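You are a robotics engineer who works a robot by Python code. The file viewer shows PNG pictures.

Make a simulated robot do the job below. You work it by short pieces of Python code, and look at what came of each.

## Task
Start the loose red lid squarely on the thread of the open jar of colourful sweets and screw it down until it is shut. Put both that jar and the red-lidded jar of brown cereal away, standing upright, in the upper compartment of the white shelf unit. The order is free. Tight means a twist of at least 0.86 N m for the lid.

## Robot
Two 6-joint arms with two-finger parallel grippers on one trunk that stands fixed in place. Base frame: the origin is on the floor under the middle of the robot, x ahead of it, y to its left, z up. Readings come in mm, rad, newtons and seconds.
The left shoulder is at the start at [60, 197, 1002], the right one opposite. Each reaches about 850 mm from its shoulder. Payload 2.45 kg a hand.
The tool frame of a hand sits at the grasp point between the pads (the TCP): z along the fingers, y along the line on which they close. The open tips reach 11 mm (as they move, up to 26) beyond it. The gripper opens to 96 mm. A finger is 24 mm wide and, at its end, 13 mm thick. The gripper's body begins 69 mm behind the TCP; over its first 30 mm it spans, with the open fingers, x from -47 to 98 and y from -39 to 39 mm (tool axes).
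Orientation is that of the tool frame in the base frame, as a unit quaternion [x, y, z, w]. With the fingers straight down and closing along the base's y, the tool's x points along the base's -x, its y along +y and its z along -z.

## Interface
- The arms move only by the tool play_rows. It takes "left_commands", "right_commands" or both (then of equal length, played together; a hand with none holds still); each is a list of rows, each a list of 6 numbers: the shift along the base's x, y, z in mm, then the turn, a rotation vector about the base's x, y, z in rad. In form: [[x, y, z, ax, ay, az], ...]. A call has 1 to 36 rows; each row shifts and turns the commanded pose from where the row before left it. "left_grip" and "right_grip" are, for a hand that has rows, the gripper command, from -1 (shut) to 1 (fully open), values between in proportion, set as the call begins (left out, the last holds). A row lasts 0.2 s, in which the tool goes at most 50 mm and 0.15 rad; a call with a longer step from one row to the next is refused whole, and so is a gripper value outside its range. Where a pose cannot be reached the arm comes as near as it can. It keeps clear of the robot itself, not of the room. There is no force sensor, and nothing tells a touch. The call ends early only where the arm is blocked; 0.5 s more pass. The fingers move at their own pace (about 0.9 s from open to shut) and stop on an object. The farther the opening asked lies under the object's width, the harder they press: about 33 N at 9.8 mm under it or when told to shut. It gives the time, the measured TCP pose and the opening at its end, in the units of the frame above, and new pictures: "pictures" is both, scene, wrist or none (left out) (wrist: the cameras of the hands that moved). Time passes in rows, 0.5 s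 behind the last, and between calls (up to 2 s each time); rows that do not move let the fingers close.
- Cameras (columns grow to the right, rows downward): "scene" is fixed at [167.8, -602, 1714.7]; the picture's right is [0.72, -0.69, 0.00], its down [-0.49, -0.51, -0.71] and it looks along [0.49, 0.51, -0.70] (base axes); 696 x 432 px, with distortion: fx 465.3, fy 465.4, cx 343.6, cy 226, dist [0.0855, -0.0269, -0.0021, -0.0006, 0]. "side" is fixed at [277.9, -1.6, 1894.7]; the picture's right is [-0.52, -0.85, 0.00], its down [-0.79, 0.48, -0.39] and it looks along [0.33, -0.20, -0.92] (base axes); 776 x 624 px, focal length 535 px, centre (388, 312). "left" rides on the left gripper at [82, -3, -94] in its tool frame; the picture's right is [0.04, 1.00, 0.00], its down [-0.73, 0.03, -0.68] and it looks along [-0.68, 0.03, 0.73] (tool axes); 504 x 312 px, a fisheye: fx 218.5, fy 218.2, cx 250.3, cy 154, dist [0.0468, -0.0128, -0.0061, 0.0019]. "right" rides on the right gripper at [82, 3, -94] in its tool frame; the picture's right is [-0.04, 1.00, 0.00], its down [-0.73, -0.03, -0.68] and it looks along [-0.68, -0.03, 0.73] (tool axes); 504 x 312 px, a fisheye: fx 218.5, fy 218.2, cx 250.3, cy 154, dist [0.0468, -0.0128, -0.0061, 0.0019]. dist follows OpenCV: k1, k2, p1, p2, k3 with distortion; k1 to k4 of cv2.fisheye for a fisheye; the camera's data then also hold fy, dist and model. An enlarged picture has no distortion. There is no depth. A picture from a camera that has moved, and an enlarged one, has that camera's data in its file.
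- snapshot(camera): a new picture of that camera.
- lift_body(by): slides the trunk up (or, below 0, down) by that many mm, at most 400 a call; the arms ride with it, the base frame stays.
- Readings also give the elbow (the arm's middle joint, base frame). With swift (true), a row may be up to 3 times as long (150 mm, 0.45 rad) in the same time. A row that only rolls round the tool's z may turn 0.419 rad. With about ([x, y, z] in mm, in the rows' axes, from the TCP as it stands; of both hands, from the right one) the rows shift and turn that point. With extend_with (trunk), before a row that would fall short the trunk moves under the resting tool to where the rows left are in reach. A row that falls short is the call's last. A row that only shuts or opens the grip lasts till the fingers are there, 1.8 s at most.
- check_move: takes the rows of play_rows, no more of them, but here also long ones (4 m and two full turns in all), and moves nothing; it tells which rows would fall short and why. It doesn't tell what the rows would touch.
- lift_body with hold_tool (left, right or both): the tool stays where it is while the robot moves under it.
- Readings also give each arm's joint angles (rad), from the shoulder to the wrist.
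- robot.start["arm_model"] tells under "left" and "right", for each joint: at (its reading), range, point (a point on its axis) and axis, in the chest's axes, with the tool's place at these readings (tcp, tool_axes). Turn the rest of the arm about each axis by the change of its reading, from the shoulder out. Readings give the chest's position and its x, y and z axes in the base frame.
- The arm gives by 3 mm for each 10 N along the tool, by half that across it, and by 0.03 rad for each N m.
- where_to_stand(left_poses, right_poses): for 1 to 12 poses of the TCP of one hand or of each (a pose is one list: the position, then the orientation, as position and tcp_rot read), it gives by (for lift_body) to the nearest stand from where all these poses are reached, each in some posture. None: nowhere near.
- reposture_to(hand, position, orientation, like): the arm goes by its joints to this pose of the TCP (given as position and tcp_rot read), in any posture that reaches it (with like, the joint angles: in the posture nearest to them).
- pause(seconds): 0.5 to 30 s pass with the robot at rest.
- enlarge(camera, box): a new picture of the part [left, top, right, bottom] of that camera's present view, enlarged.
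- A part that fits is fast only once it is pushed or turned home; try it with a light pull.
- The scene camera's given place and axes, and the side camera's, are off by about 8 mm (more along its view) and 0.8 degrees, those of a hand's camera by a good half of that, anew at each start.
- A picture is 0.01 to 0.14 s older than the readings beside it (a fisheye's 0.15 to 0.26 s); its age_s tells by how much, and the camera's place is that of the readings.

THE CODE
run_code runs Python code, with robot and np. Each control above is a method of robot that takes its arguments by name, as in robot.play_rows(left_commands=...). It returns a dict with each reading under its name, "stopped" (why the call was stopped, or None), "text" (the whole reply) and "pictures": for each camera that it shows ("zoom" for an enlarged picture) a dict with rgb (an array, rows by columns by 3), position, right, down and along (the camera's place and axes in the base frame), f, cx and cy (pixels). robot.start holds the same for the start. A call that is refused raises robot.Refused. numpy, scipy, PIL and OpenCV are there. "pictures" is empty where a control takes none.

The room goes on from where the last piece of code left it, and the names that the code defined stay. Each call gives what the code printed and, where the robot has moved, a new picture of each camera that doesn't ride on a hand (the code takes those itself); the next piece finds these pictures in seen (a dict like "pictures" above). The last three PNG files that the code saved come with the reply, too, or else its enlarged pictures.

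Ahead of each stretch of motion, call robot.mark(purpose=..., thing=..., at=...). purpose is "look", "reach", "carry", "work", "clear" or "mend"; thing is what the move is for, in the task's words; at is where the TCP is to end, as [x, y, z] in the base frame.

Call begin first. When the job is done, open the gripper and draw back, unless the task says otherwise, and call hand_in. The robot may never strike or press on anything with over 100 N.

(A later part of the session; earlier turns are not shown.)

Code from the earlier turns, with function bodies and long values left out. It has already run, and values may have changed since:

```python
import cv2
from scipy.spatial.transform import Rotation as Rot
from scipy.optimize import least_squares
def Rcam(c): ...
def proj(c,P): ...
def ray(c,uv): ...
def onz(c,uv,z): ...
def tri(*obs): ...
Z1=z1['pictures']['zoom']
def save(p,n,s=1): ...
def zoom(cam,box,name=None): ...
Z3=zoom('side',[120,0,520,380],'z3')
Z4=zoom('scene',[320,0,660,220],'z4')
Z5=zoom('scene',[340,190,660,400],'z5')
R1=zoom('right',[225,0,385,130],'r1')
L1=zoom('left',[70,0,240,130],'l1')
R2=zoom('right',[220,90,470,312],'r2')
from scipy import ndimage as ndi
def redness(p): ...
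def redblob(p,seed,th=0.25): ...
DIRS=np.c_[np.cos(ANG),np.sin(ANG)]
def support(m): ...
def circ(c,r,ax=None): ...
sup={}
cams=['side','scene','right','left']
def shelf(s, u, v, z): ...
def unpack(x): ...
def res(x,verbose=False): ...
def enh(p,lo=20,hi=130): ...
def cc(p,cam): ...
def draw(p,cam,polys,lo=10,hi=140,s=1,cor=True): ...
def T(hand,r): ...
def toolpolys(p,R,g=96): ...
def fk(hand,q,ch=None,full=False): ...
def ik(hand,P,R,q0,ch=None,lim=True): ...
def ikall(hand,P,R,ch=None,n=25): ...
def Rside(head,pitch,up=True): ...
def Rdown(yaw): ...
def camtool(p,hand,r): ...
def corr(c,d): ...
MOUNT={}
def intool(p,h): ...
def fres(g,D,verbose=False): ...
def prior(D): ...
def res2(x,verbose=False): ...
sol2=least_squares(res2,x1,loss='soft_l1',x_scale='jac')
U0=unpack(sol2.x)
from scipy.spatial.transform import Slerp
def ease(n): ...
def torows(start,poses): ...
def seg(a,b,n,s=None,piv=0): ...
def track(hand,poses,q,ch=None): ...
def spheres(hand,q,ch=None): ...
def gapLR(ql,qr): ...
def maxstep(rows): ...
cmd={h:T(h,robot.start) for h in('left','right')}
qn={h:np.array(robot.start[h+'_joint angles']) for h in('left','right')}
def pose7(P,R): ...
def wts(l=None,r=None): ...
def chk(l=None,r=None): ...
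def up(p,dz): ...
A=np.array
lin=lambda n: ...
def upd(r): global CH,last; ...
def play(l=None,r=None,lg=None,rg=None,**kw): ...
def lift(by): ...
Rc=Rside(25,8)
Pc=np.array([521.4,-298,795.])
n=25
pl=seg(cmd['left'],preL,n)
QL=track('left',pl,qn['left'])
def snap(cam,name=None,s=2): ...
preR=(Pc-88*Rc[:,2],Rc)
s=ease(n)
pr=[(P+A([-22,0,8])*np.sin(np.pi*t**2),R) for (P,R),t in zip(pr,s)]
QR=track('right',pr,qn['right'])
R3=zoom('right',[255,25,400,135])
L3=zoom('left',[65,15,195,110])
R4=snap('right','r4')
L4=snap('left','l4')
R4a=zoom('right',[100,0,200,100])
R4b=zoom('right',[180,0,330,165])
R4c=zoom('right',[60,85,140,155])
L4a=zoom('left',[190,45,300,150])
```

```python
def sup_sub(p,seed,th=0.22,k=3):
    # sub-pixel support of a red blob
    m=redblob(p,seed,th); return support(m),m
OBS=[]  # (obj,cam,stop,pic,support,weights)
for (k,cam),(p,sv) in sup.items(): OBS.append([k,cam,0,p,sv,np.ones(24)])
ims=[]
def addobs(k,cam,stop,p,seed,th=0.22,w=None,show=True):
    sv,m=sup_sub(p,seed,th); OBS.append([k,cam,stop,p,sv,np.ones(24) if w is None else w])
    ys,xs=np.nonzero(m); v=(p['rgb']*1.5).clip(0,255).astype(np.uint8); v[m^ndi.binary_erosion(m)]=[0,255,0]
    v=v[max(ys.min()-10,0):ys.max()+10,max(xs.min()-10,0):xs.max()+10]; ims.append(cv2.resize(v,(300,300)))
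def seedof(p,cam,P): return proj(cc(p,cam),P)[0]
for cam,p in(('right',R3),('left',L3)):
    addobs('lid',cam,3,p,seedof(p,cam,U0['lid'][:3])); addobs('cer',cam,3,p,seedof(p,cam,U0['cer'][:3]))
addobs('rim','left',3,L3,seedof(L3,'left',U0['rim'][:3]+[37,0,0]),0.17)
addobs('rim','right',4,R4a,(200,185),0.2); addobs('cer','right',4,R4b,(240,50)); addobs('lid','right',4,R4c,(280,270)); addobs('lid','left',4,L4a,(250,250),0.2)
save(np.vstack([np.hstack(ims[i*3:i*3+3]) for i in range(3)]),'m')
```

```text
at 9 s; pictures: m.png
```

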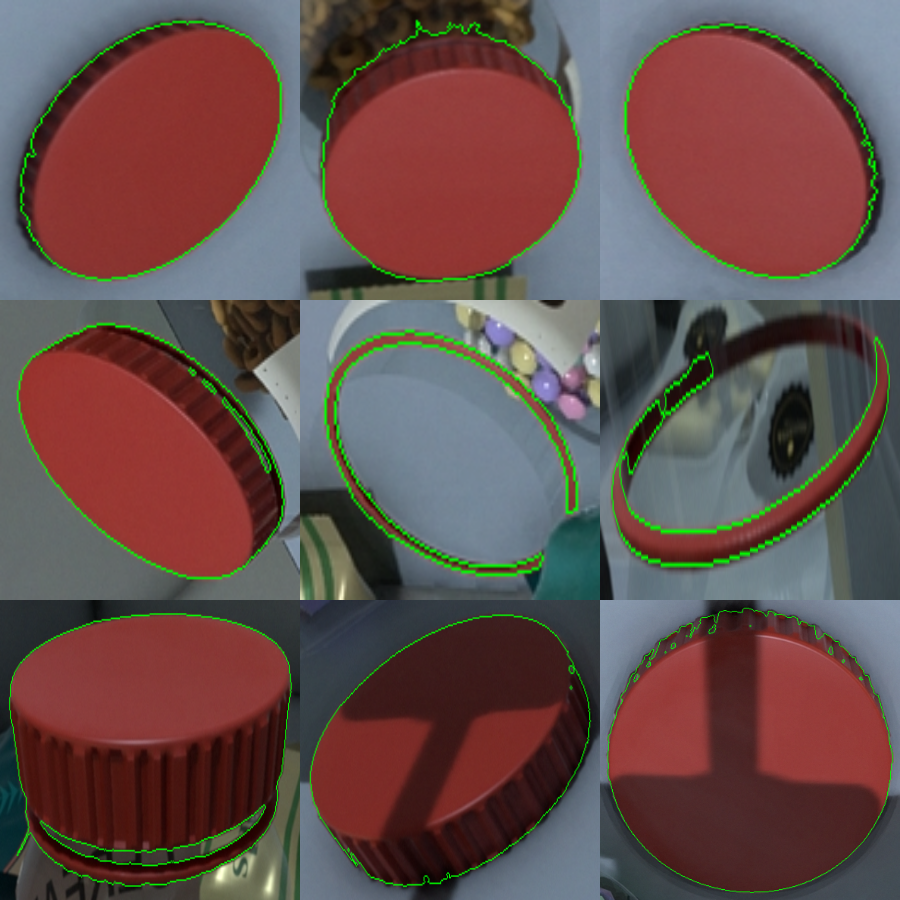

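```python
OBS=[o for o in OBS if not(o[0]=='rim' and o[2] in(3,4))]
for o in OBS:
    if o[0]=='rim' and o[1]=='right': o[5][4:9]=0
# points that lie on a circle: (circle name,cam,stop,pic,pts)
def h2(L,s=2): return (np.array(L,float)+0.5)/s-0.5
CP=[('ringmid','right',4,R4a,h2([(253,343),(300,365),(400,369),(500,359),(600,340),(690,309),(722,278),(690,258),(600,249),(500,256),(400,273),(310,298)])),
    ('cerbot','right',4,R4b,h2([(250,307),(330,330),(405,339),(465,341),(565,331),(660,308),(720,280)])),
    ('cerring','right',4,R4b,h2([(215,310),(280,352),(380,372),(480,378),(580,368),(680,335),(735,290)]))]
PAR=dict(lid=U0['lid'][:3].copy(),cer=U0['cer'][:3].copy(),rim=U0['rim'][:3].copy(),geo=A([37.6,38.3,14,36.6,19.]),s=U0['s'].copy(),zt=A([731.]),tc=U0['tc'].copy(),g=sol2.x[48:57].copy())
for c in cams: PAR['d'+c]=U0['d'][c].copy()
def need(cam,stop):
    if cam in('left','right'): PAR.setdefault('n%s%d'%(cam,stop),np.zeros(6))
def camof(U,cam,stop,p):
    if cam in('left','right'): p=corr(p,U.get('n%s%d'%(cam,stop),np.zeros(6)))
    return corr(p,U['d'+cam])
THF=np.linspace(0,2*np.pi,180,endpoint=False)
def cdist(c,C,r,pts,ax=None):
    P=np.c_[r*np.cos(THF),r*np.sin(THF),0*THF]
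    if ax is not None:P=P@ax.T
    uv=proj(c,P+C); a=uv; b=np.roll(uv,-1,0); out=[]
    for q in pts:
        i=np.argmin(np.linalg.norm((a+b)/2-q,axis=1)); t=b[i]-a[i]; out.append((t[0]*(q-a[i])[1]-t[1]*(q-a[i])[0])/np.linalg.norm(t))
    return A(out)
EXTRA=[]
def bres(U,verbose=False):
    r=[prior({c:U['d'+c] for c in cams}),fres(U['g'],{c:U['d'+c] for c in cams})*0.7]
    for k in U:
        if k.startswith('nleft') or k.startswith('nright'): r.append(U[k]/A([.8,.8,.8,.002,.002,.002]))
    rt,rb,h,rr,dr=U['geo']; zt=U['zt'][0]
    for k,cam,stop,p,sv,w0 in OBS:
        c=camof(U,cam,stop,p); q=U[k]; sc=np.linalg.norm(q-c['position'])/c['f']
        if k.startswith('rim'):
            sc=((q-c['position'])@c['along'])/c['f']
            e=((proj(c,circ(q,rr+1.0))@DIRS.T).max(0)-sv)*sc; w=w0*1.0
        else:
            sc=((q-c['position'])@c['along'])/c['f']
            top=(proj(c,circ(q-[0,0,0.5],rt))@DIRS.T).max(0); bot=(proj(c,circ(q-[0,0,h],rb))@DIRS.T).max(0)
            e=(np.maximum(top,bot)-sv)*sc; w=w0*np.where(top>=bot,1,1.0 if (k=='lid' and stop==4) else 0)
        sg=0.9 if stop<4 else 0.45
        if verbose: print(k,cam,stop,np.abs(e*w).max().round(1),(e*w).mean().round(2))
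        r.append(e*w/sg)
    for k,cam,stop,p,pts in CP:
        c=camof(U,cam,stop,p)
        C,rad={'ringmid':(U['rim'],rr),'cerbot':(U['cer']-[0,0,h],rb),'cerring':(U['cer']-[0,0,dr],rr+0.5)}[k]
        e=cdist(c,C,rad,pts); 
        if verbose: print(k,e.round(1))
        r.append(e/1.2)
    r.append([(U['lid'][2]-h-zt)/0.3])
    s=U['s'];W,D,ZT,ZM,Tt=s[3:8]
    pts=[(shelf(s,0,0,ZT),[('side',Z3,(650,157)),('scene',Z4,(436,316))]),
         (shelf(s,0,W,ZT),[('side',Z3,(217,367)),('scene',Z4,(38,124)),('right',R2,(381,295))]),
         (shelf(s,D,W,ZT),[('side',Z3,(79,114)),('scene',Z4,(252,28))]),
         (shelf(s,D,0,ZT),[('scene',Z4,(632,160))]),
         (shelf(s,0,Tt,ZT),[('side',Z3,(638,163)),('scene',Z4,(422,308))]),
         (shelf(s,0,0,zt),[('side',Z3,(590,464)),('scene',Z5,(274,378))]),
         (shelf(s,0,W,zt),[('side',Z3,(347,599))]),
         (shelf(s,0,Tt,ZM),[('side',Z3,(601,354)),('scene',Z5,(318,206))]),
         (shelf(s,0,W-Tt,ZM),[('side',Z3,(312,508))]),
         (np.r_[U['tc'],zt],[('side',Z1,(741,317)),('right',R1,(27,150)),('left',L1,(120,168))])]
    for P,obs in pts:
        for cam,p,uv in obs:
            e=proj(camof(U,cam,0,p),P)[0]-uv
            if verbose: print(cam,uv,e.round(1),end='; ')
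            r.append(e/1.5)
    for f in EXTRA: r.append(f(U,verbose))
    return np.concatenate([np.ravel(x) for x in r])
def bundle(verbose=True):
    for o in OBS+CP: need(o[1],o[2])
    keys=list(PAR); sz=np.cumsum([0]+[len(PAR[k]) for k in keys])
    un=lambda x:{k:x[sz[i]:sz[i+1]] for i,k in enumerate(keys)}
    so=least_squares(lambda x:bres(un(x)),np.concatenate([PAR[k] for k in keys]),loss='soft_l1',x_scale='jac',max_nfev=40)
    PAR.update(un(so.x)); sd=un(np.sqrt(np.diag(np.linalg.pinv(so.jac.T@so.jac))))
    bres(PAR,verbose); print()
    for k in keys: print(k,PAR[k].round(3),'+-',sd[k].round(1) if k[0] not in 'dn' else '')
    U0['d']={c:PAR['d'+c] for c in cams}
np.set_printoptions(precision=3)
bundle()
```

```text
lid side 0 0.3 -0.06
lid scene 0 0.5 0.02
lid right 0 0.6 -0.0
lid left 0 0.5 -0.03
cer side 0 0.8 -0.04
cer scene 0 0.9 0.01
cer right 0 0.9 0.01
cer left 0 0.7 -0.03
rim side 0 0.4 -0.05
rim scene 0 0.5 -0.14
rim right 0 1.1 -0.1
rim left 0 1.8 -0.14
lid right 3 0.5 0.01
cer right 3 0.9 -0.05
lid left 3 0.4 -0.05
cer left 3 0.6 0.0
cer right 4 0.5 -0.07
lid right 4 0.6 0.08
lid left 4 0.3 0.04
ringmid [-0.6 -0.9 -0.8 -1.  -0.5 -0.2 -0.6 -1.7 -1.  -1.  -0.9 -0.2]
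cerbot [-0.1 -0.2  0.   0.6  0.2  0.5  1.3]
cerring [-0.6 -0.4 -1.   0.5  1.3  0.4 -1.1]
side (650, 157) [-0.5  0.3]; scene (436, 316) [0.7 0.1]; side (217, 367) [ 1.3 -0.5]; scene (38, 124) [ 0.5 -1.1]; right (381, 295) [-1.1  0.5]; side (79, 114) [-1.6  0.3]; scene (252, 28) [-0.9  0.1]; scene (632, 160) [ 0.5 -0. ]; side (638, 163) [-0.3 -0. ]; scene (422, 308) [-1.2  0.4]; side (590, 464) [-1.4 -0.4]; scene (274, 378) [-0.3  4.2]; side (347, 599) [ 0.6 -0.8]; side (601, 354) [1.6 0.1]; scene (318, 206) [-0.5 -0.3]; side (312, 508) [-0.9  1.1]; side (741, 317) [-0.5  0.6]; right (27, 150) [-0.5  0.4]; left (120, 168) [-0.8  0.2]; 
lid [461.942 -99.413 744.219] +- [0.9 0.6 1.1]
cer [ 525.558 -298.614  860.026] +- [0.9 0.6 1. ]
rim [ 561.725 -129.943  841.315] +- [0.9 0.6 1.1]
geo [38.047 37.728 15.306 37.135 19.541] +- [0.1 0.2 0.3 0.1 0.3]
s [ 696.54  -399.896   -0.004  397.713  300.841 1320.916 1029.196   12.05 ] +- [1.5 1.3 0.  1.7 2.3 1.4 2.2 0.9]
zt [728.928] +- [1.2]
tc [ 396.15  -397.602] +- [1.2 1.1]
g [ 10.893   8.617 -33.109  13.302  59.102 -37.516  20.671  14.663 -68.983] +- [0.3 1.1 1.  3.1 2.7 2.8 3.7 0.9 1.8]
dside [-0.665  2.334  2.634 -0.004 -0.006  0.001] +- 
dscene [-0.72   0.989  7.942 -0.005 -0.012  0.011] +- 
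dright [ 1.851  2.722  3.252 -0.002  0.001 -0.004] +- 
dleft [ 0.927 -2.13  -5.857  0.001  0.005 -0.004] +- 
nright0 [-0.08   0.851  0.28  -0.002 -0.     0.   ] +- 
nleft0 [ 0.168  0.469  0.325 -0.002  0.001  0.   ] +- 
nright3 [ 0.143 -0.21   0.327 -0.    -0.     0.001] +- 
nleft3 [-0.072 -0.017 -0.2    0.    -0.001 -0.   ] +- 
nright4 [ 0.01   0.267 -0.006  0.     0.    -0.002] +- 
nleft4 [ 0.314 -0.477 -1.246  0.001  0.     0.   ] +-
at 9 s; pictures: none, as the robot has not moved
```

```python
def true_tool(h,stop,p):
    c=corr(p,PAR.get('n%s%d'%(h,stop),np.zeros(6))); R=Rcam(c).T@MOUNT[h][1].T; return np.array(c['position'])-R@MOUNT[h][0],R
for h,p in(('left',L4),('right',R4)):
    P,R=true_tool(h,4,p); f=fk(h,qn[h])
    print(h,'cam',P-cmd[h][0],'read',T(h,last)[0]-cmd[h][0],'fk',f[0]-cmd[h][0], Rot.from_matrix(R@cmd[h][1].T).as_rotvec())
P,R=true_tool('right',4,R4); print('jar in right tool',R.T@(np.r_[PAR['cer'][:2],795]-P))
P,R=true_tool('left',4,L4); print('lid in left tool',R.T@(PAR['lid']-P))
c=PAR['cer']
polys=[circ(c,38),circ([c[0],c[1],729+92],44.5),circ([c[0],c[1],729+50],44.5),circ([c[0],c[1],729+8],44.5)]
save(draw(camof(PAR,'right',4,R4b),'right',polys,10,160,2,False),'b1')
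c=PAR['rim']
polys=[circ(c,38),circ([c[0],c[1],729+92],44.5),circ([c[0],c[1],858],35.5),circ([c[0],c[1],729+8],44.5)]
save(draw(camof(PAR,'right',4,R4a),'right',polys,10,160,2,False),'b2')
print(chk(l=seg(cmd['left'],(A([461.6,-99.2,748.5]),Rdown(27)),4)))
```

```text
left cam [-0.151 -0.712  2.816] read [ 0.6 -0.   4.3] fk [-0.923 -0.598  5.597] [-0.001 -0.003 -0.002]
right cam [-0.416  0.821  0.362] read [-1.921 -0.172 -0.547] fk [-1.785  0.428  1.688] [-0.002 -0.002 -0.003]
jar in right tool [ 0.069  2.965 91.564]
lid in left tool [-5.451 -2.317 68.617]
every row is in reach
at 9 s; pictures: scene, side, b1.png, b2.png
```

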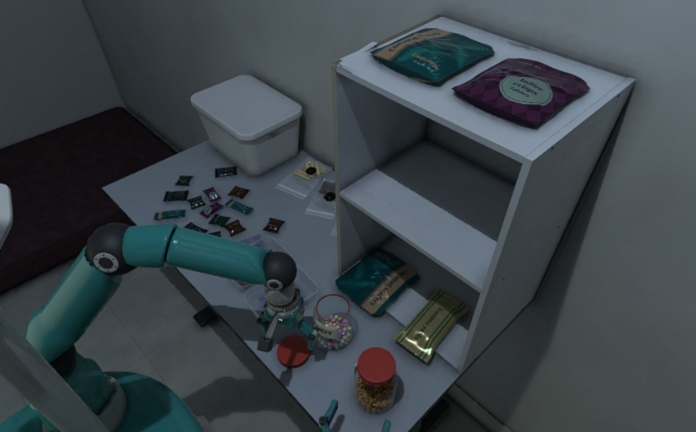

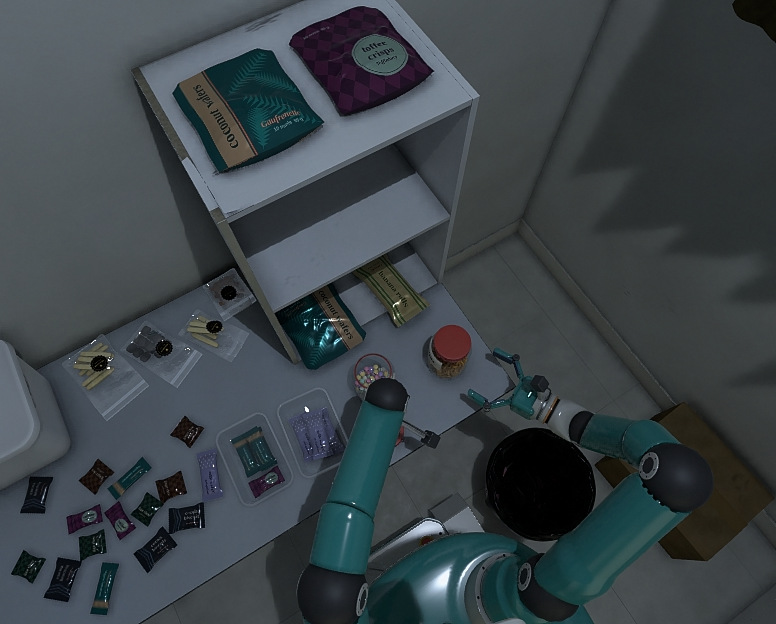

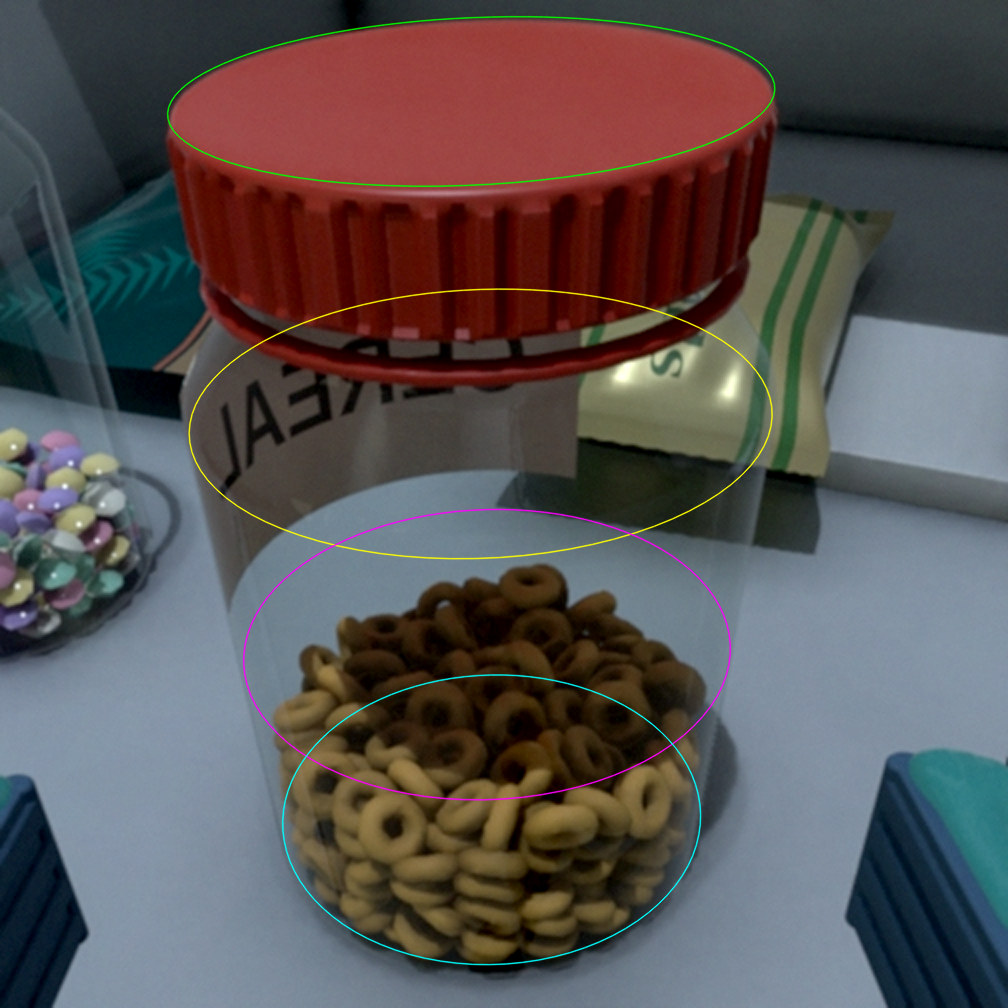

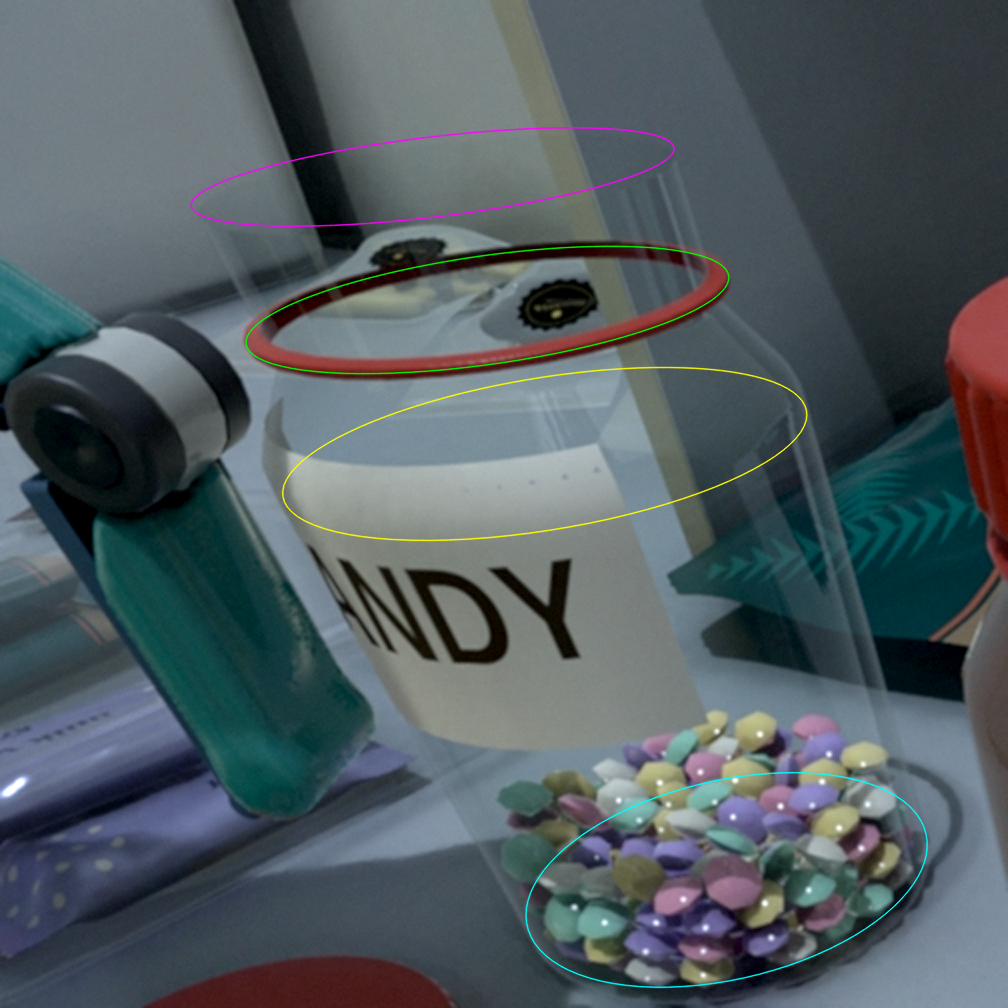

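```python
tgtR=(np.r_[PAR['cer'][:2],795]+4*Rc[:,2]-A([-0.8,0.5,0.3]),Rc)
tgtL=(A([461.8,-98.9,748.3]),Rdown(27))
n=8; s=ease(n)
d=tgtR[0]-cmd['right'][0]; along=(d@Rc[:,2])*Rc[:,2]
pr=[(cmd['right'][0]+along*t+(d-along)*min(1,t*2.5),Rc) for t in s]
pl=seg(cmd['left'],tgtL,n)
print(chk(pl,pr))
o=play(pl,pr)
R5=snap('right','r5'); L5=snap('left','l5'); st5=last
```

```text
every row is in reach
t 10.8 stopped None chest [  0.2   0.2 830.5]
left [462.9 -98.5 751.2] err [1.1 0.4 2.9] rot err [ 2. -1. -3.] gap 96.1 q [-0.682  0.864  0.     1.412 -0.304  1.11   1.319]
right [ 529.1 -298.2  796.1] err [-0.8 -0.8  2. ] rot err [-2. -4. -3.] gap 96.1 q [0.597 0.386 0.    2.264 1.995 1.047 0.133]
at 11 s; pictures: scene, side, r5.png, l5.png
```

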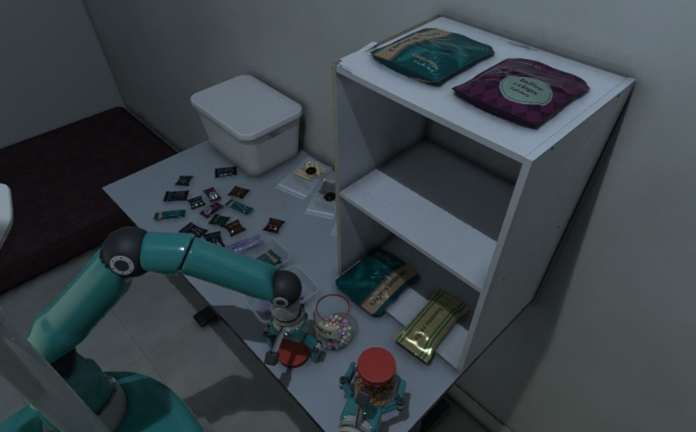

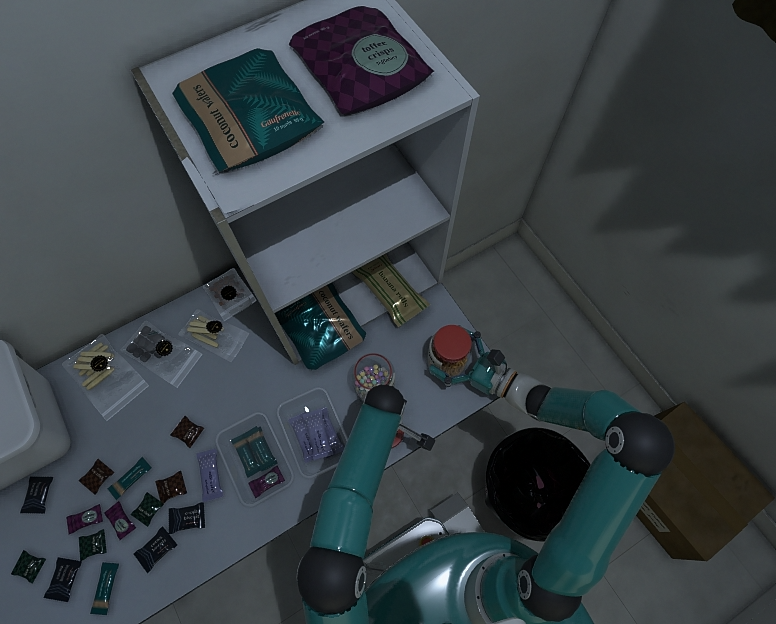

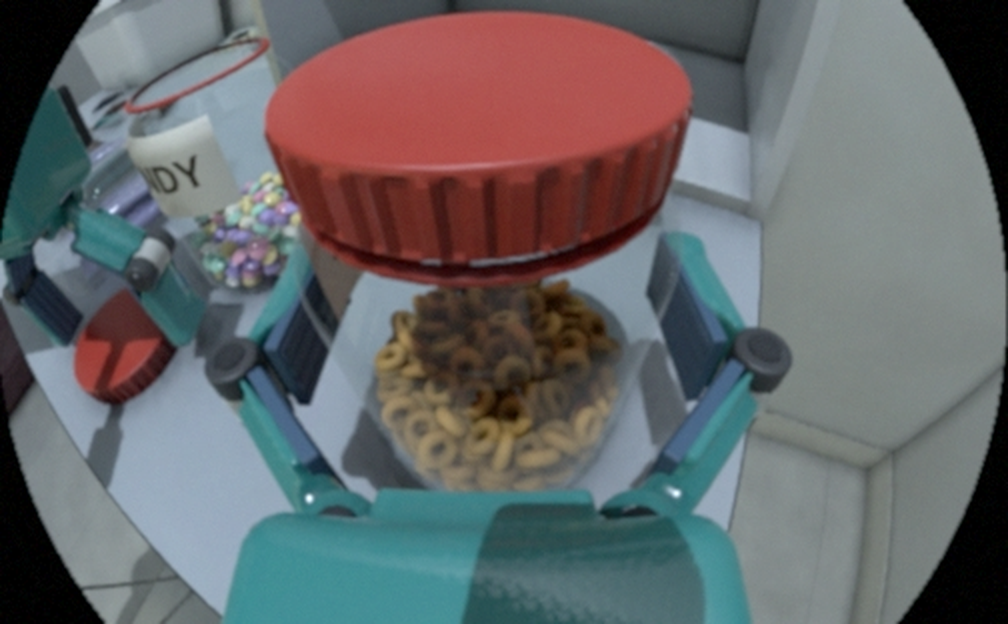

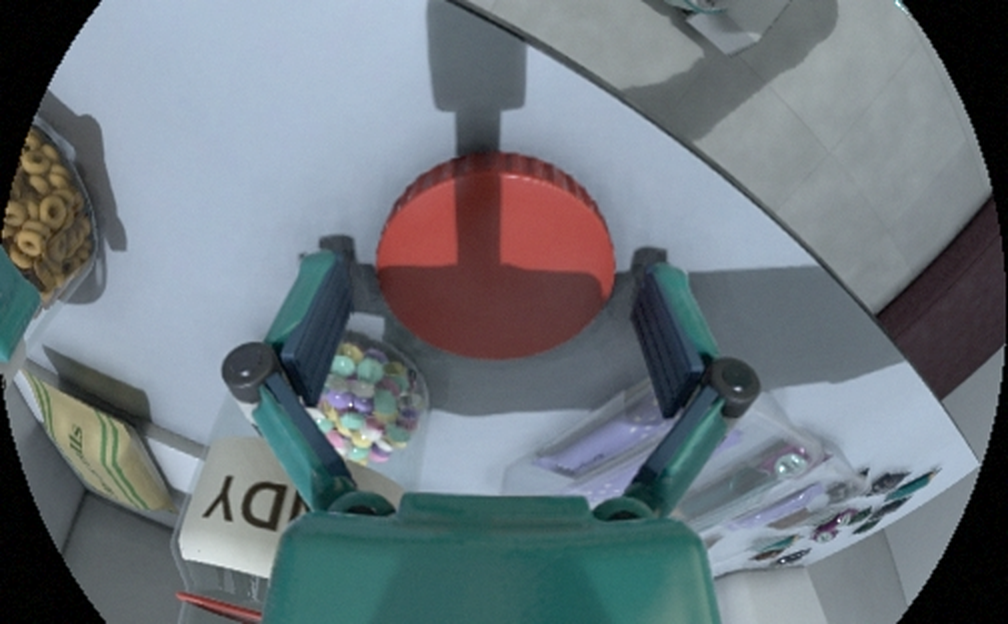

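```python
L5a=zoom('left',[175,65,320,190]); R5a=zoom('right',[120,0,360,150]); R5b=zoom('right',[5,100,115,210]); R5c=zoom('right',[55,10,145,65])
ims=[]
addobs('lid','left',5,L5a,(250,250),0.2)
# cereal lid: keep only top-circle directions
addobs('cer','right',5,R5a,seedof(R5a,'right',PAR['cer']))
bundle(False)
P,R=true_tool('left',5,L5a); print('lid in left tool',R.T@(PAR['lid']-P),P)
P,R=true_tool('right',5,R5a); print('jar in right tool',R.T@(np.r_[PAR['cer'][:2],795]-P),P)
save(np.hstack(ims),'m')
P,R=true_tool('left',5,L5a)
polys=[circ(PAR['lid'],38)]+toolpolys(P,R)[3:5]
save(draw(camof(PAR,'right',5,R5b),'right',polys,10,160,2,False),'b1')
SC5=zoom('scene',[255,310,335,380]); save(draw(SC5,'scene',polys,10,160,1.5),'b2')
```

```text
lid [461.903 -99.178 743.824] +- [0.8 0.6 1. ]
cer [ 525.917 -298.807  860.004] +- [0.8 0.5 0.9]
rim [ 561.99  -129.706  841.216] +- [0.8 0.5 0.9]
geo [38.14  37.826 15.481 37.232 19.767] +- [0.1 0.2 0.3 0.1 0.3]
s [ 697.461 -400.148   -0.003  398.675  301.555 1321.951 1029.496   12.087] +- [1.4 1.2 0.  1.6 2.3 1.4 2.2 0.9]
zt [728.359] +- [1.]
tc [ 396.236 -398.234] +- [1.2 1.1]
g [ 10.882   7.239 -34.513  13.049  59.303 -38.717  20.214  14.762 -70.203] +- [0.3 1.  1.  3.1 2.7 2.8 3.7 0.9 1.8]
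dside [-0.724  1.84   0.165 -0.005 -0.006  0.   ] +- 
dscene [ 0.029  0.287  5.777 -0.005 -0.013  0.01 ] +- 
dright [ 1.834  3.69   2.3   -0.002  0.001 -0.005] +- 
dleft [ 0.77  -1.092 -6.961  0.002  0.007 -0.003] +- 
nright0 [-0.189  0.802  0.244 -0.002 -0.     0.   ] +- 
nleft0 [ 0.26   0.497  0.252 -0.002  0.001  0.   ] +- 
nright3 [-0.005 -0.483  0.402  0.    -0.001  0.001] +- 
nleft3 [ 0.106 -0.108 -0.222  0.    -0.     0.   ] +- 
nright4 [ 0.297 -0.228  0.454  0.001  0.001 -0.001] +- 
nleft4 [ 0.393 -1.325 -0.428  0.001  0.     0.   ] +- 
nleft5 [-0.303  1.178 -0.87  -0.    -0.     0.   ] +- 
nright5 [-0.407  0.898 -0.046 -0.001 -0.    -0.   ] +- 
lid in left tool [0.395 0.373 8.158] [462.416 -99.329 751.981]
jar in right tool [-1.193 -1.051 -3.232] [ 529.413 -298.347  795.737]
at 11 s; pictures: m.png, b1.png, b2.png
```

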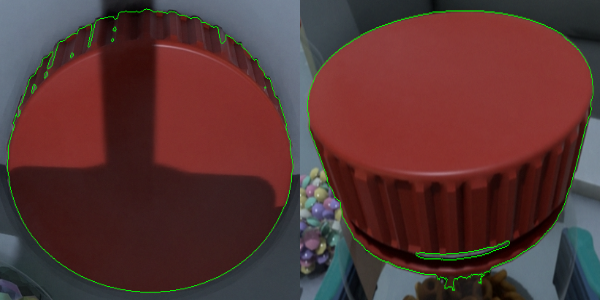

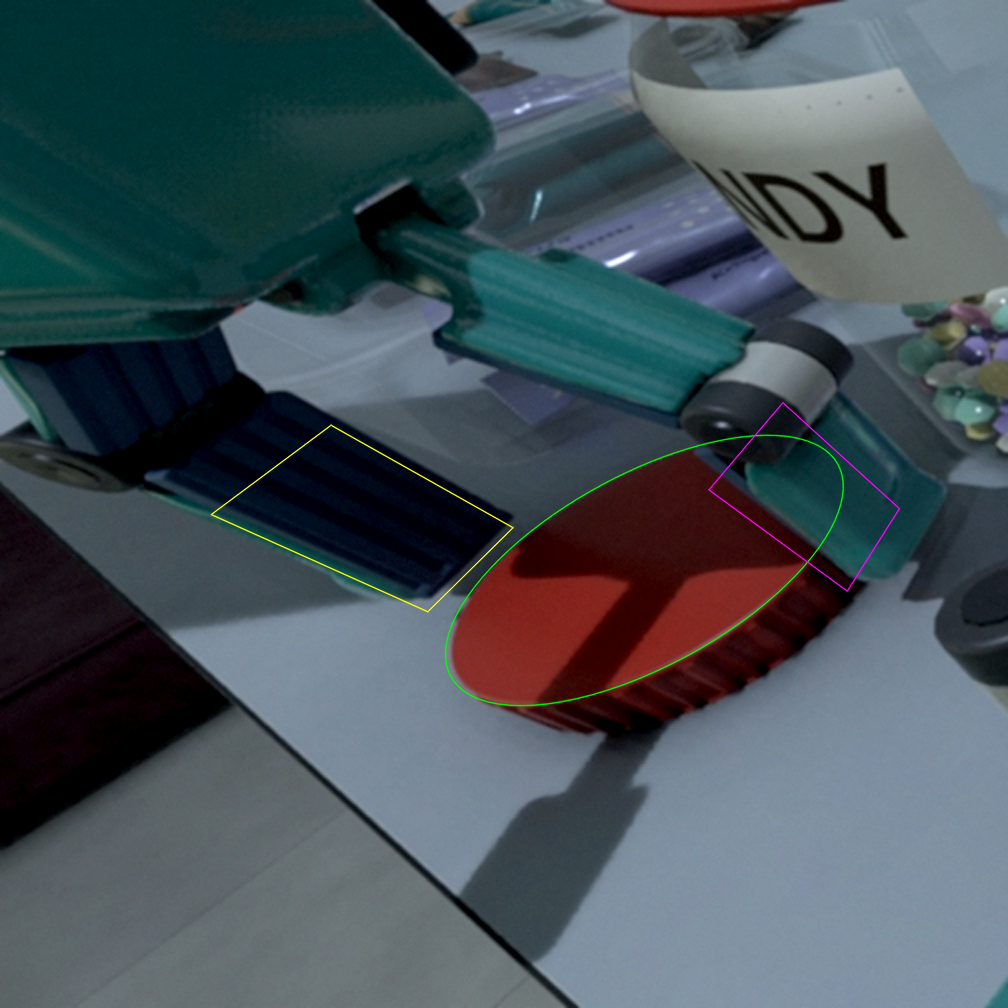

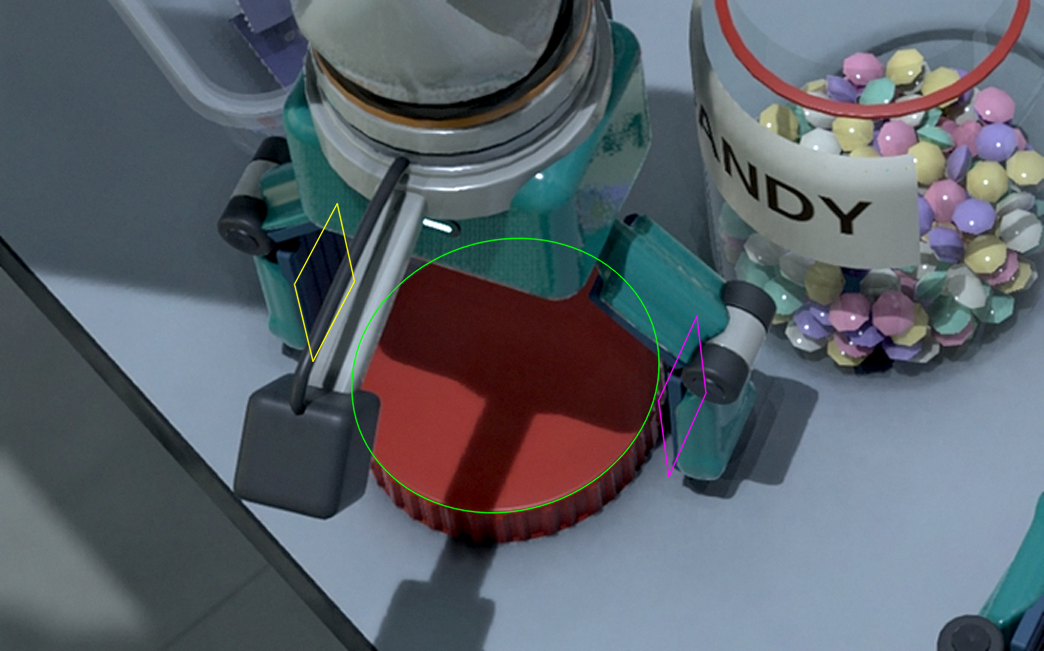

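```python
pl=[up(cmd['left'],-1.5)]*4; pr=[cmd['right']]*4
o=play(pl,pr,lg=-1,rg=-1); st6=last
L6=snap('left','l6'); R6=snap('right','r6'); L6a=zoom('left',[175,65,320,190]); R6a=zoom('right',[120,0,360,150]); R6b=zoom('right',[5,100,115,210]); save(enh(R6b,10,160),'b1',1.5)
grabR=cmd['right']; grabL=cmd['left']
```

```text
t 12.0 stopped None chest [  0.2   0.1 830.5]
left [463.2 -99.5 749.8] err [ 1.4 -0.6  3. ] rot err [-0. -0. -3.] gap 76.9 q [-0.682  0.867  0.     1.41  -0.302  1.107  1.319]
right [ 528.4 -298.4  795.3] err [-1.5 -1.   1.2] rot err [-0. -2.  1.] gap 88.4 q [0.597 0.386 0.    2.264 1.995 1.045 0.133]
at 12 s; pictures: scene, side, l6.png, r6.png, b1.png
```

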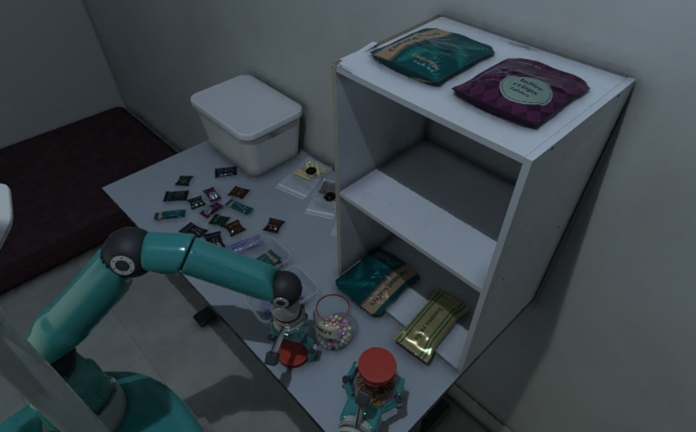

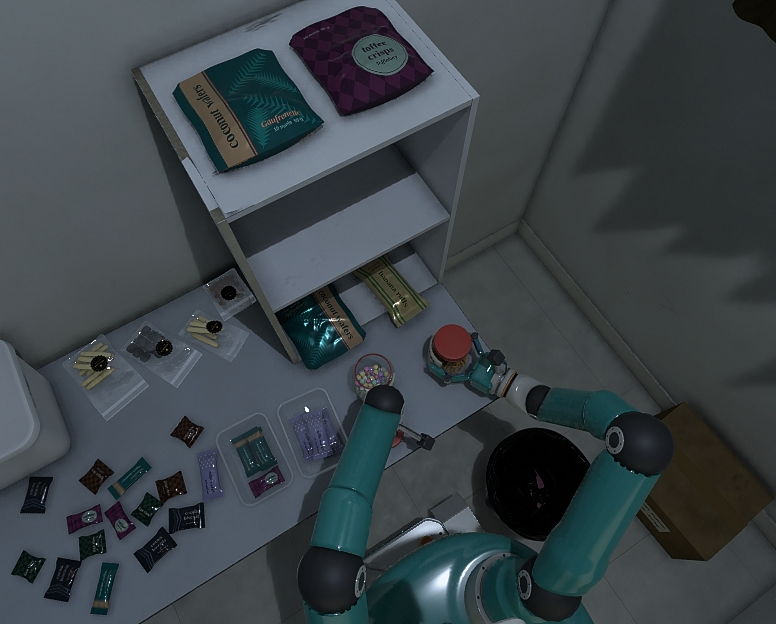

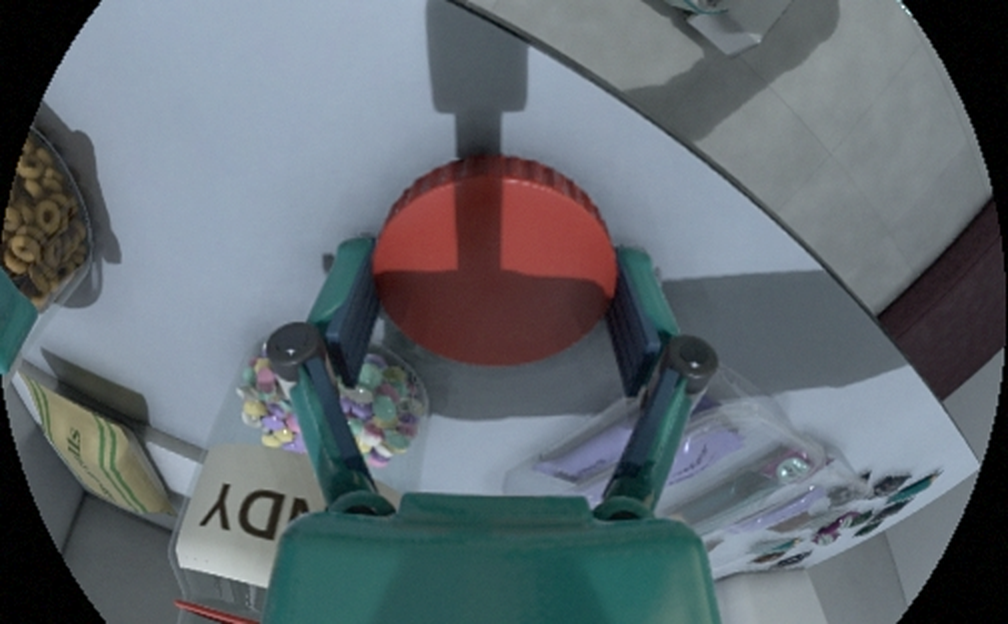

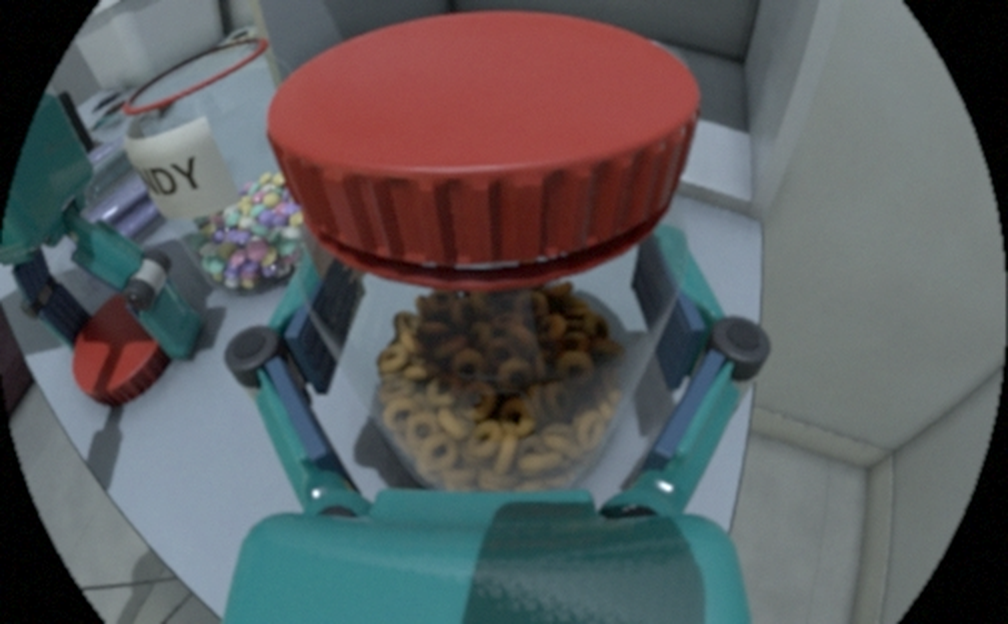

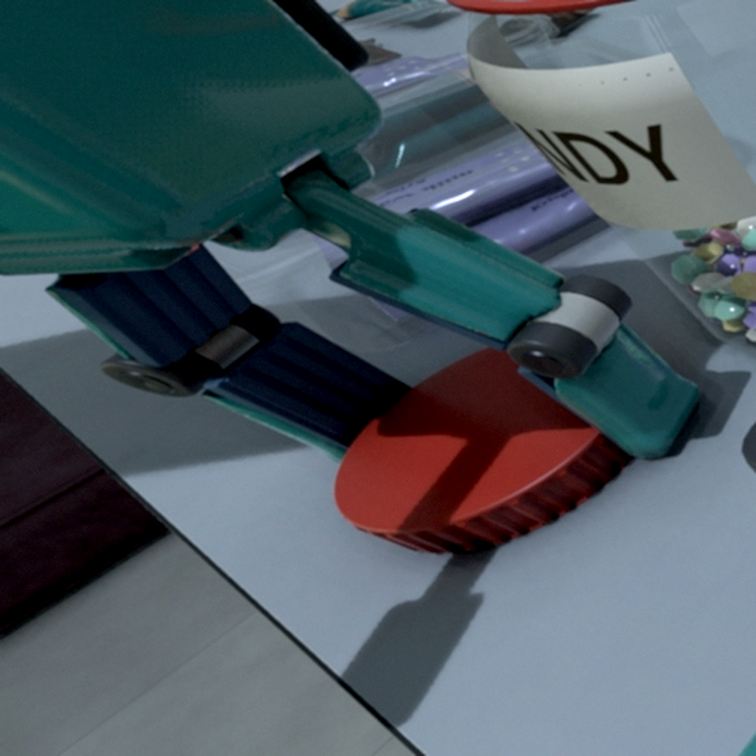

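```python
from scipy.interpolate import CubicSpline
def spline(start,way,n,s=None):
    pts=[start]+way; P=A([p[0] for p in pts],float)
    Rs=Rot.from_matrix(A([p[1] for p in pts]))
    d=np.linalg.norm(np.diff(P,axis=0),axis=1)+100*(Rs[1:]*Rs[:-1].inv()).magnitude()
    u=np.r_[0,np.cumsum(d)]/d.sum(); s=np.clip(ease(n) if s is None else s,0,1)
    cs=CubicSpline(u,P,bc_type='natural'); sl=Slerp(np.clip(u,0,1),Rs)
    return [(cs(t),sl(min(t,u[-1])).as_matrix()) for t in s]
robot.mark(purpose='carry',thing='jar of brown cereal to the upper compartment (right hand); red lid lifted (left hand)',at=[795,-275,1096])
o=lift(120)
Rsh=Rside(20,8); placeC=A([795,-275,1095.]); hd=A([np.cos(np.radians(20)),np.sin(np.radians(20)),0])
front=placeC-175*hd+[0,0,27]
n=14
pr=spline(cmd['right'],[(A([560,-335,1060.]),Rside(22,8)),(front,Rsh)],n)
pl=seg(cmd['left'],(A([445,-89,905.]),Rdown(112)),n)
QR=track('right',pr,qn['right']); QL=track('left',pl,qn['left'])
for i in range(n): print(pr[i][0].round(),QR[i].round(2),gapLR(QL[i],QR[i])[0].round())
print(QL[-1],maxstep(torows(cmd['left'],pl)),maxstep(torows(cmd['right'],pr)))
t=chk(pl,pr); print(t)
if t.startswith('every'):
    o=play(pl,pr); st7=last
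    L7=snap('left','l7'); R7=snap('right','r7')
```

```text
t 14.1 stopped None chest [  0.3   1.  950.3]
left [462.2 -99.  868.5] err [ 0.4 -0.1  1.7] rot err [ 2.  0. -1.] gap 76.9 q [-0.682  0.867  0.     1.41  -0.302  1.108  1.321]
right [ 528.7 -297.9  915.5] err [-1.2 -0.5  1.4] rot err [-1. -1. -2.] gap 88.4 q [0.597 0.387 0.    2.262 1.995 1.045 0.133]
[ 530. -299.  918.] [0.6  0.39 0.   2.25 1.99 1.04 0.15 0.  ] 65.0
[ 530. -302.  931.] [0.59 0.35 0.   2.24 1.97 1.02 0.19 0.  ] 73.0
[ 531. -309.  951.] [0.59 0.3  0.   2.23 1.94 0.99 0.26 0.  ] 89.0
[ 533. -315.  973.] [0.58 0.24 0.   2.2  1.91 0.96 0.35 0.  ] 94.0
[ 536. -321.  995.] [0.57 0.2  0.   2.17 1.88 0.92 0.43 0.  ] 91.0
[ 540. -327. 1016.] [0.55 0.16 0.   2.13 1.84 0.88 0.52 0.  ] 92.0
[ 547. -331. 1036.] [0.53 0.14 0.   2.08 1.8  0.85 0.6  0.  ] 96.0
[ 556. -334. 1054.] [0.5  0.13 0.   2.03 1.77 0.81 0.68 0.  ] 102.0
[ 568. -336. 1071.] [0.47 0.13 0.   1.97 1.74 0.77 0.75 0.  ] 109.0
[ 584. -337. 1086.] [0.44 0.14 0.   1.9  1.71 0.72 0.82 0.  ] 119.0
[ 601. -336. 1100.] [0.4  0.16 0.   1.82 1.68 0.68 0.89 0.  ] 129.0
[ 617. -336. 1112.] [0.37 0.19 0.   1.74 1.64 0.64 0.96 0.  ] 140.0
[ 627. -335. 1120.] [0.35 0.21 0.   1.7  1.61 0.62 1.   0.  ] 147.0
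[ 631. -335. 1122.] [0.35 0.22 0.   1.68 1.6  0.61 1.02 0.  ] 149.0
[-0.708  0.78   0.     1.455 -0.288  1.157  2.812  0.   ] (np.float64(3.82452143111355), np.float64(0.13228928725307365)) (np.float64(23.43000204051166), np.float64(0.008187429092807199))
every row is in reach
t 17.3 stopped None chest [  0.2   1.  950.3]
left [445.8 -90.2 907.8] err [ 0.8 -1.2  2.8] rot err [1. 2. 0.] gap 76.9 q [-0.709  0.773  0.     1.449 -0.284  1.169  2.806]
right [ 630.3 -334.6 1122.6] err [-0.3  0.3  0.6] rot err [-1. -5. -1.] gap 88.4 q [0.344 0.204 0.    1.689 1.604 0.604 1.014]
at 17 s; pictures: scene, side, l7.png, r7.png
```

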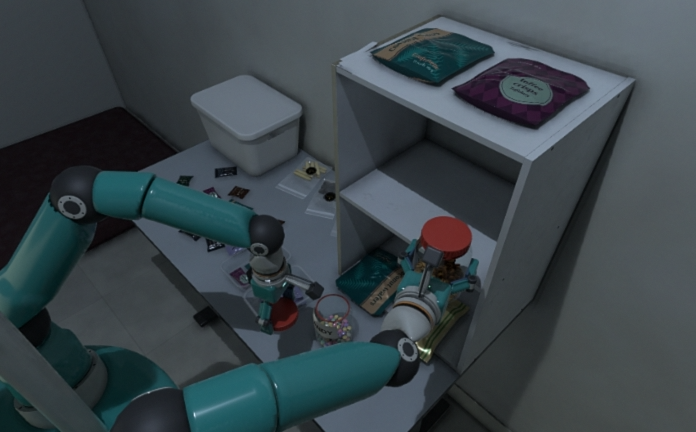

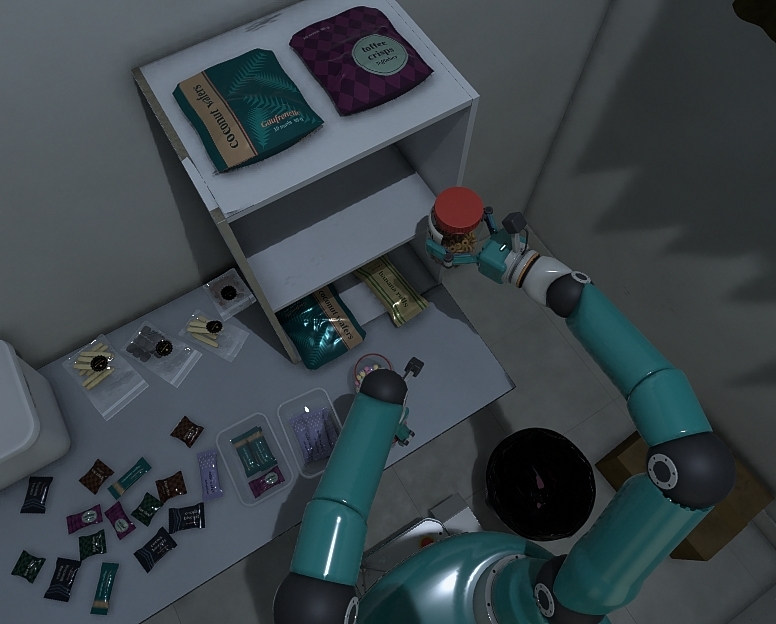

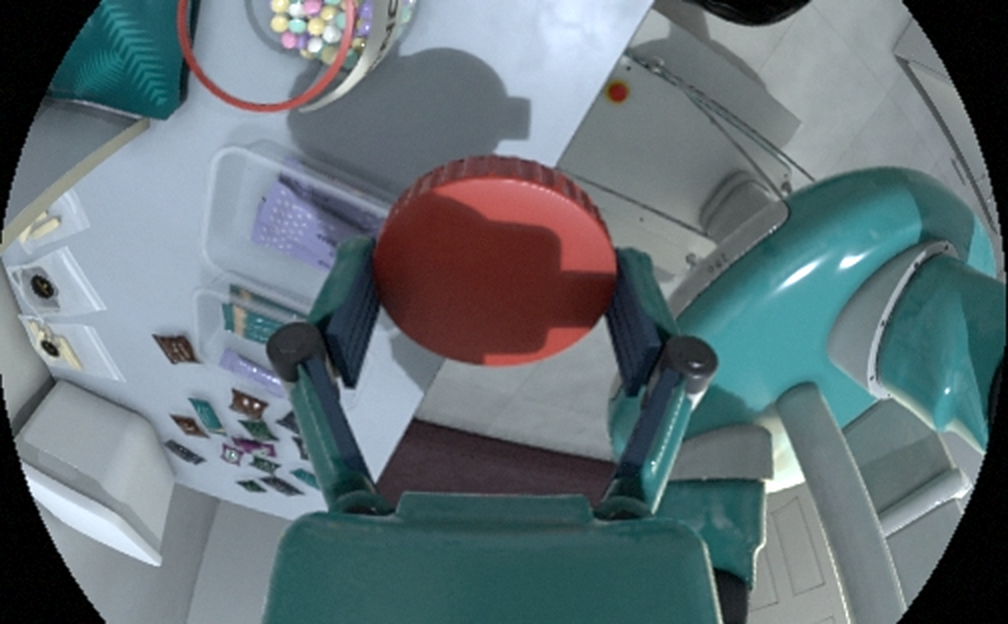

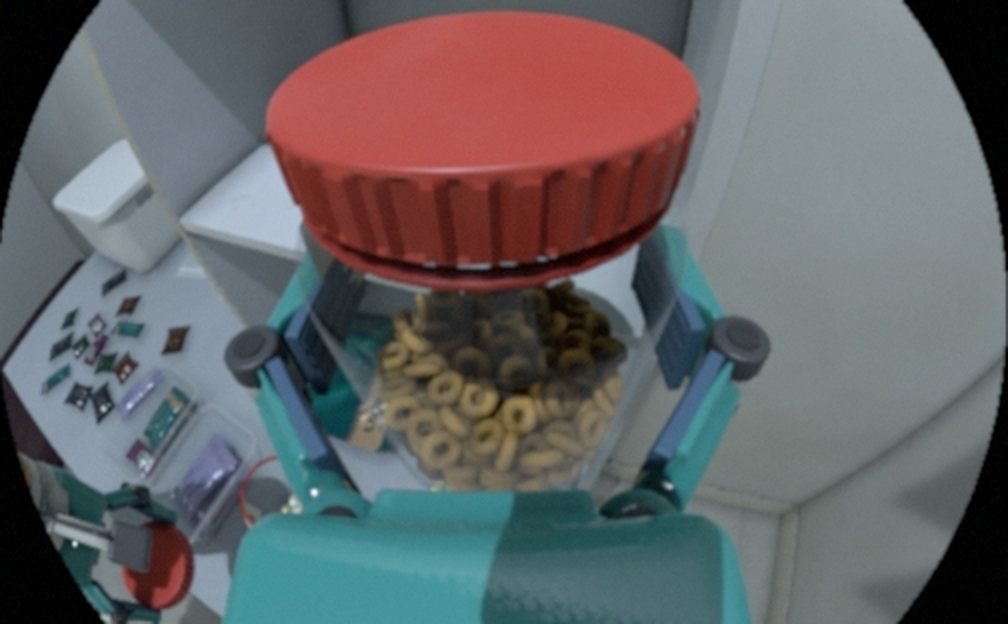

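```python
s=PAR['s'];W,D,ZT,ZM,Tt=s[3:8]
board=[A([shelf(s,0,Tt,ZM),shelf(s,0,W-Tt,ZM),shelf(s,D-8,W-Tt,ZM),shelf(s,D-8,Tt,ZM)]),A([shelf(s,0,Tt,ZM-Tt),shelf(s,0,W-Tt,ZM-Tt)])]
R7a=zoom('right',[75,60,175,150]); R7b=zoom('right',[295,100,375,190])
P6,R6m=true_tool('right',6,R6a); P7,R7m=true_tool('right',7,R7a)
off=R6m.T@(PAR['cer']+R6m[:,1]*0.9-R6m[:,2]*0.5-P6); print(off)
lidnow=P7+R7m@off; print(lidnow)
SC7=zoom('scene',[330,160,520,280]); SD7=zoom('side',[380,160,500,270])
save(np.hstack([draw(R7a,'right',board,10,160,1.5),draw(R7b,'right',board,10,160,1.5)]),'b1')
save(draw(SC7,'scene',board+[circ(lidnow,38)],10,160,1.5),'b2')
save(draw(SD7,'side',board+[circ(lidnow,38)],10,160,1.2),'b3')
```

```text
[ 63.336   0.815 -11.553]
[ 627.105 -336.776 1187.094]
at 17 s; pictures: b1.png, b2.png, b3.png
```

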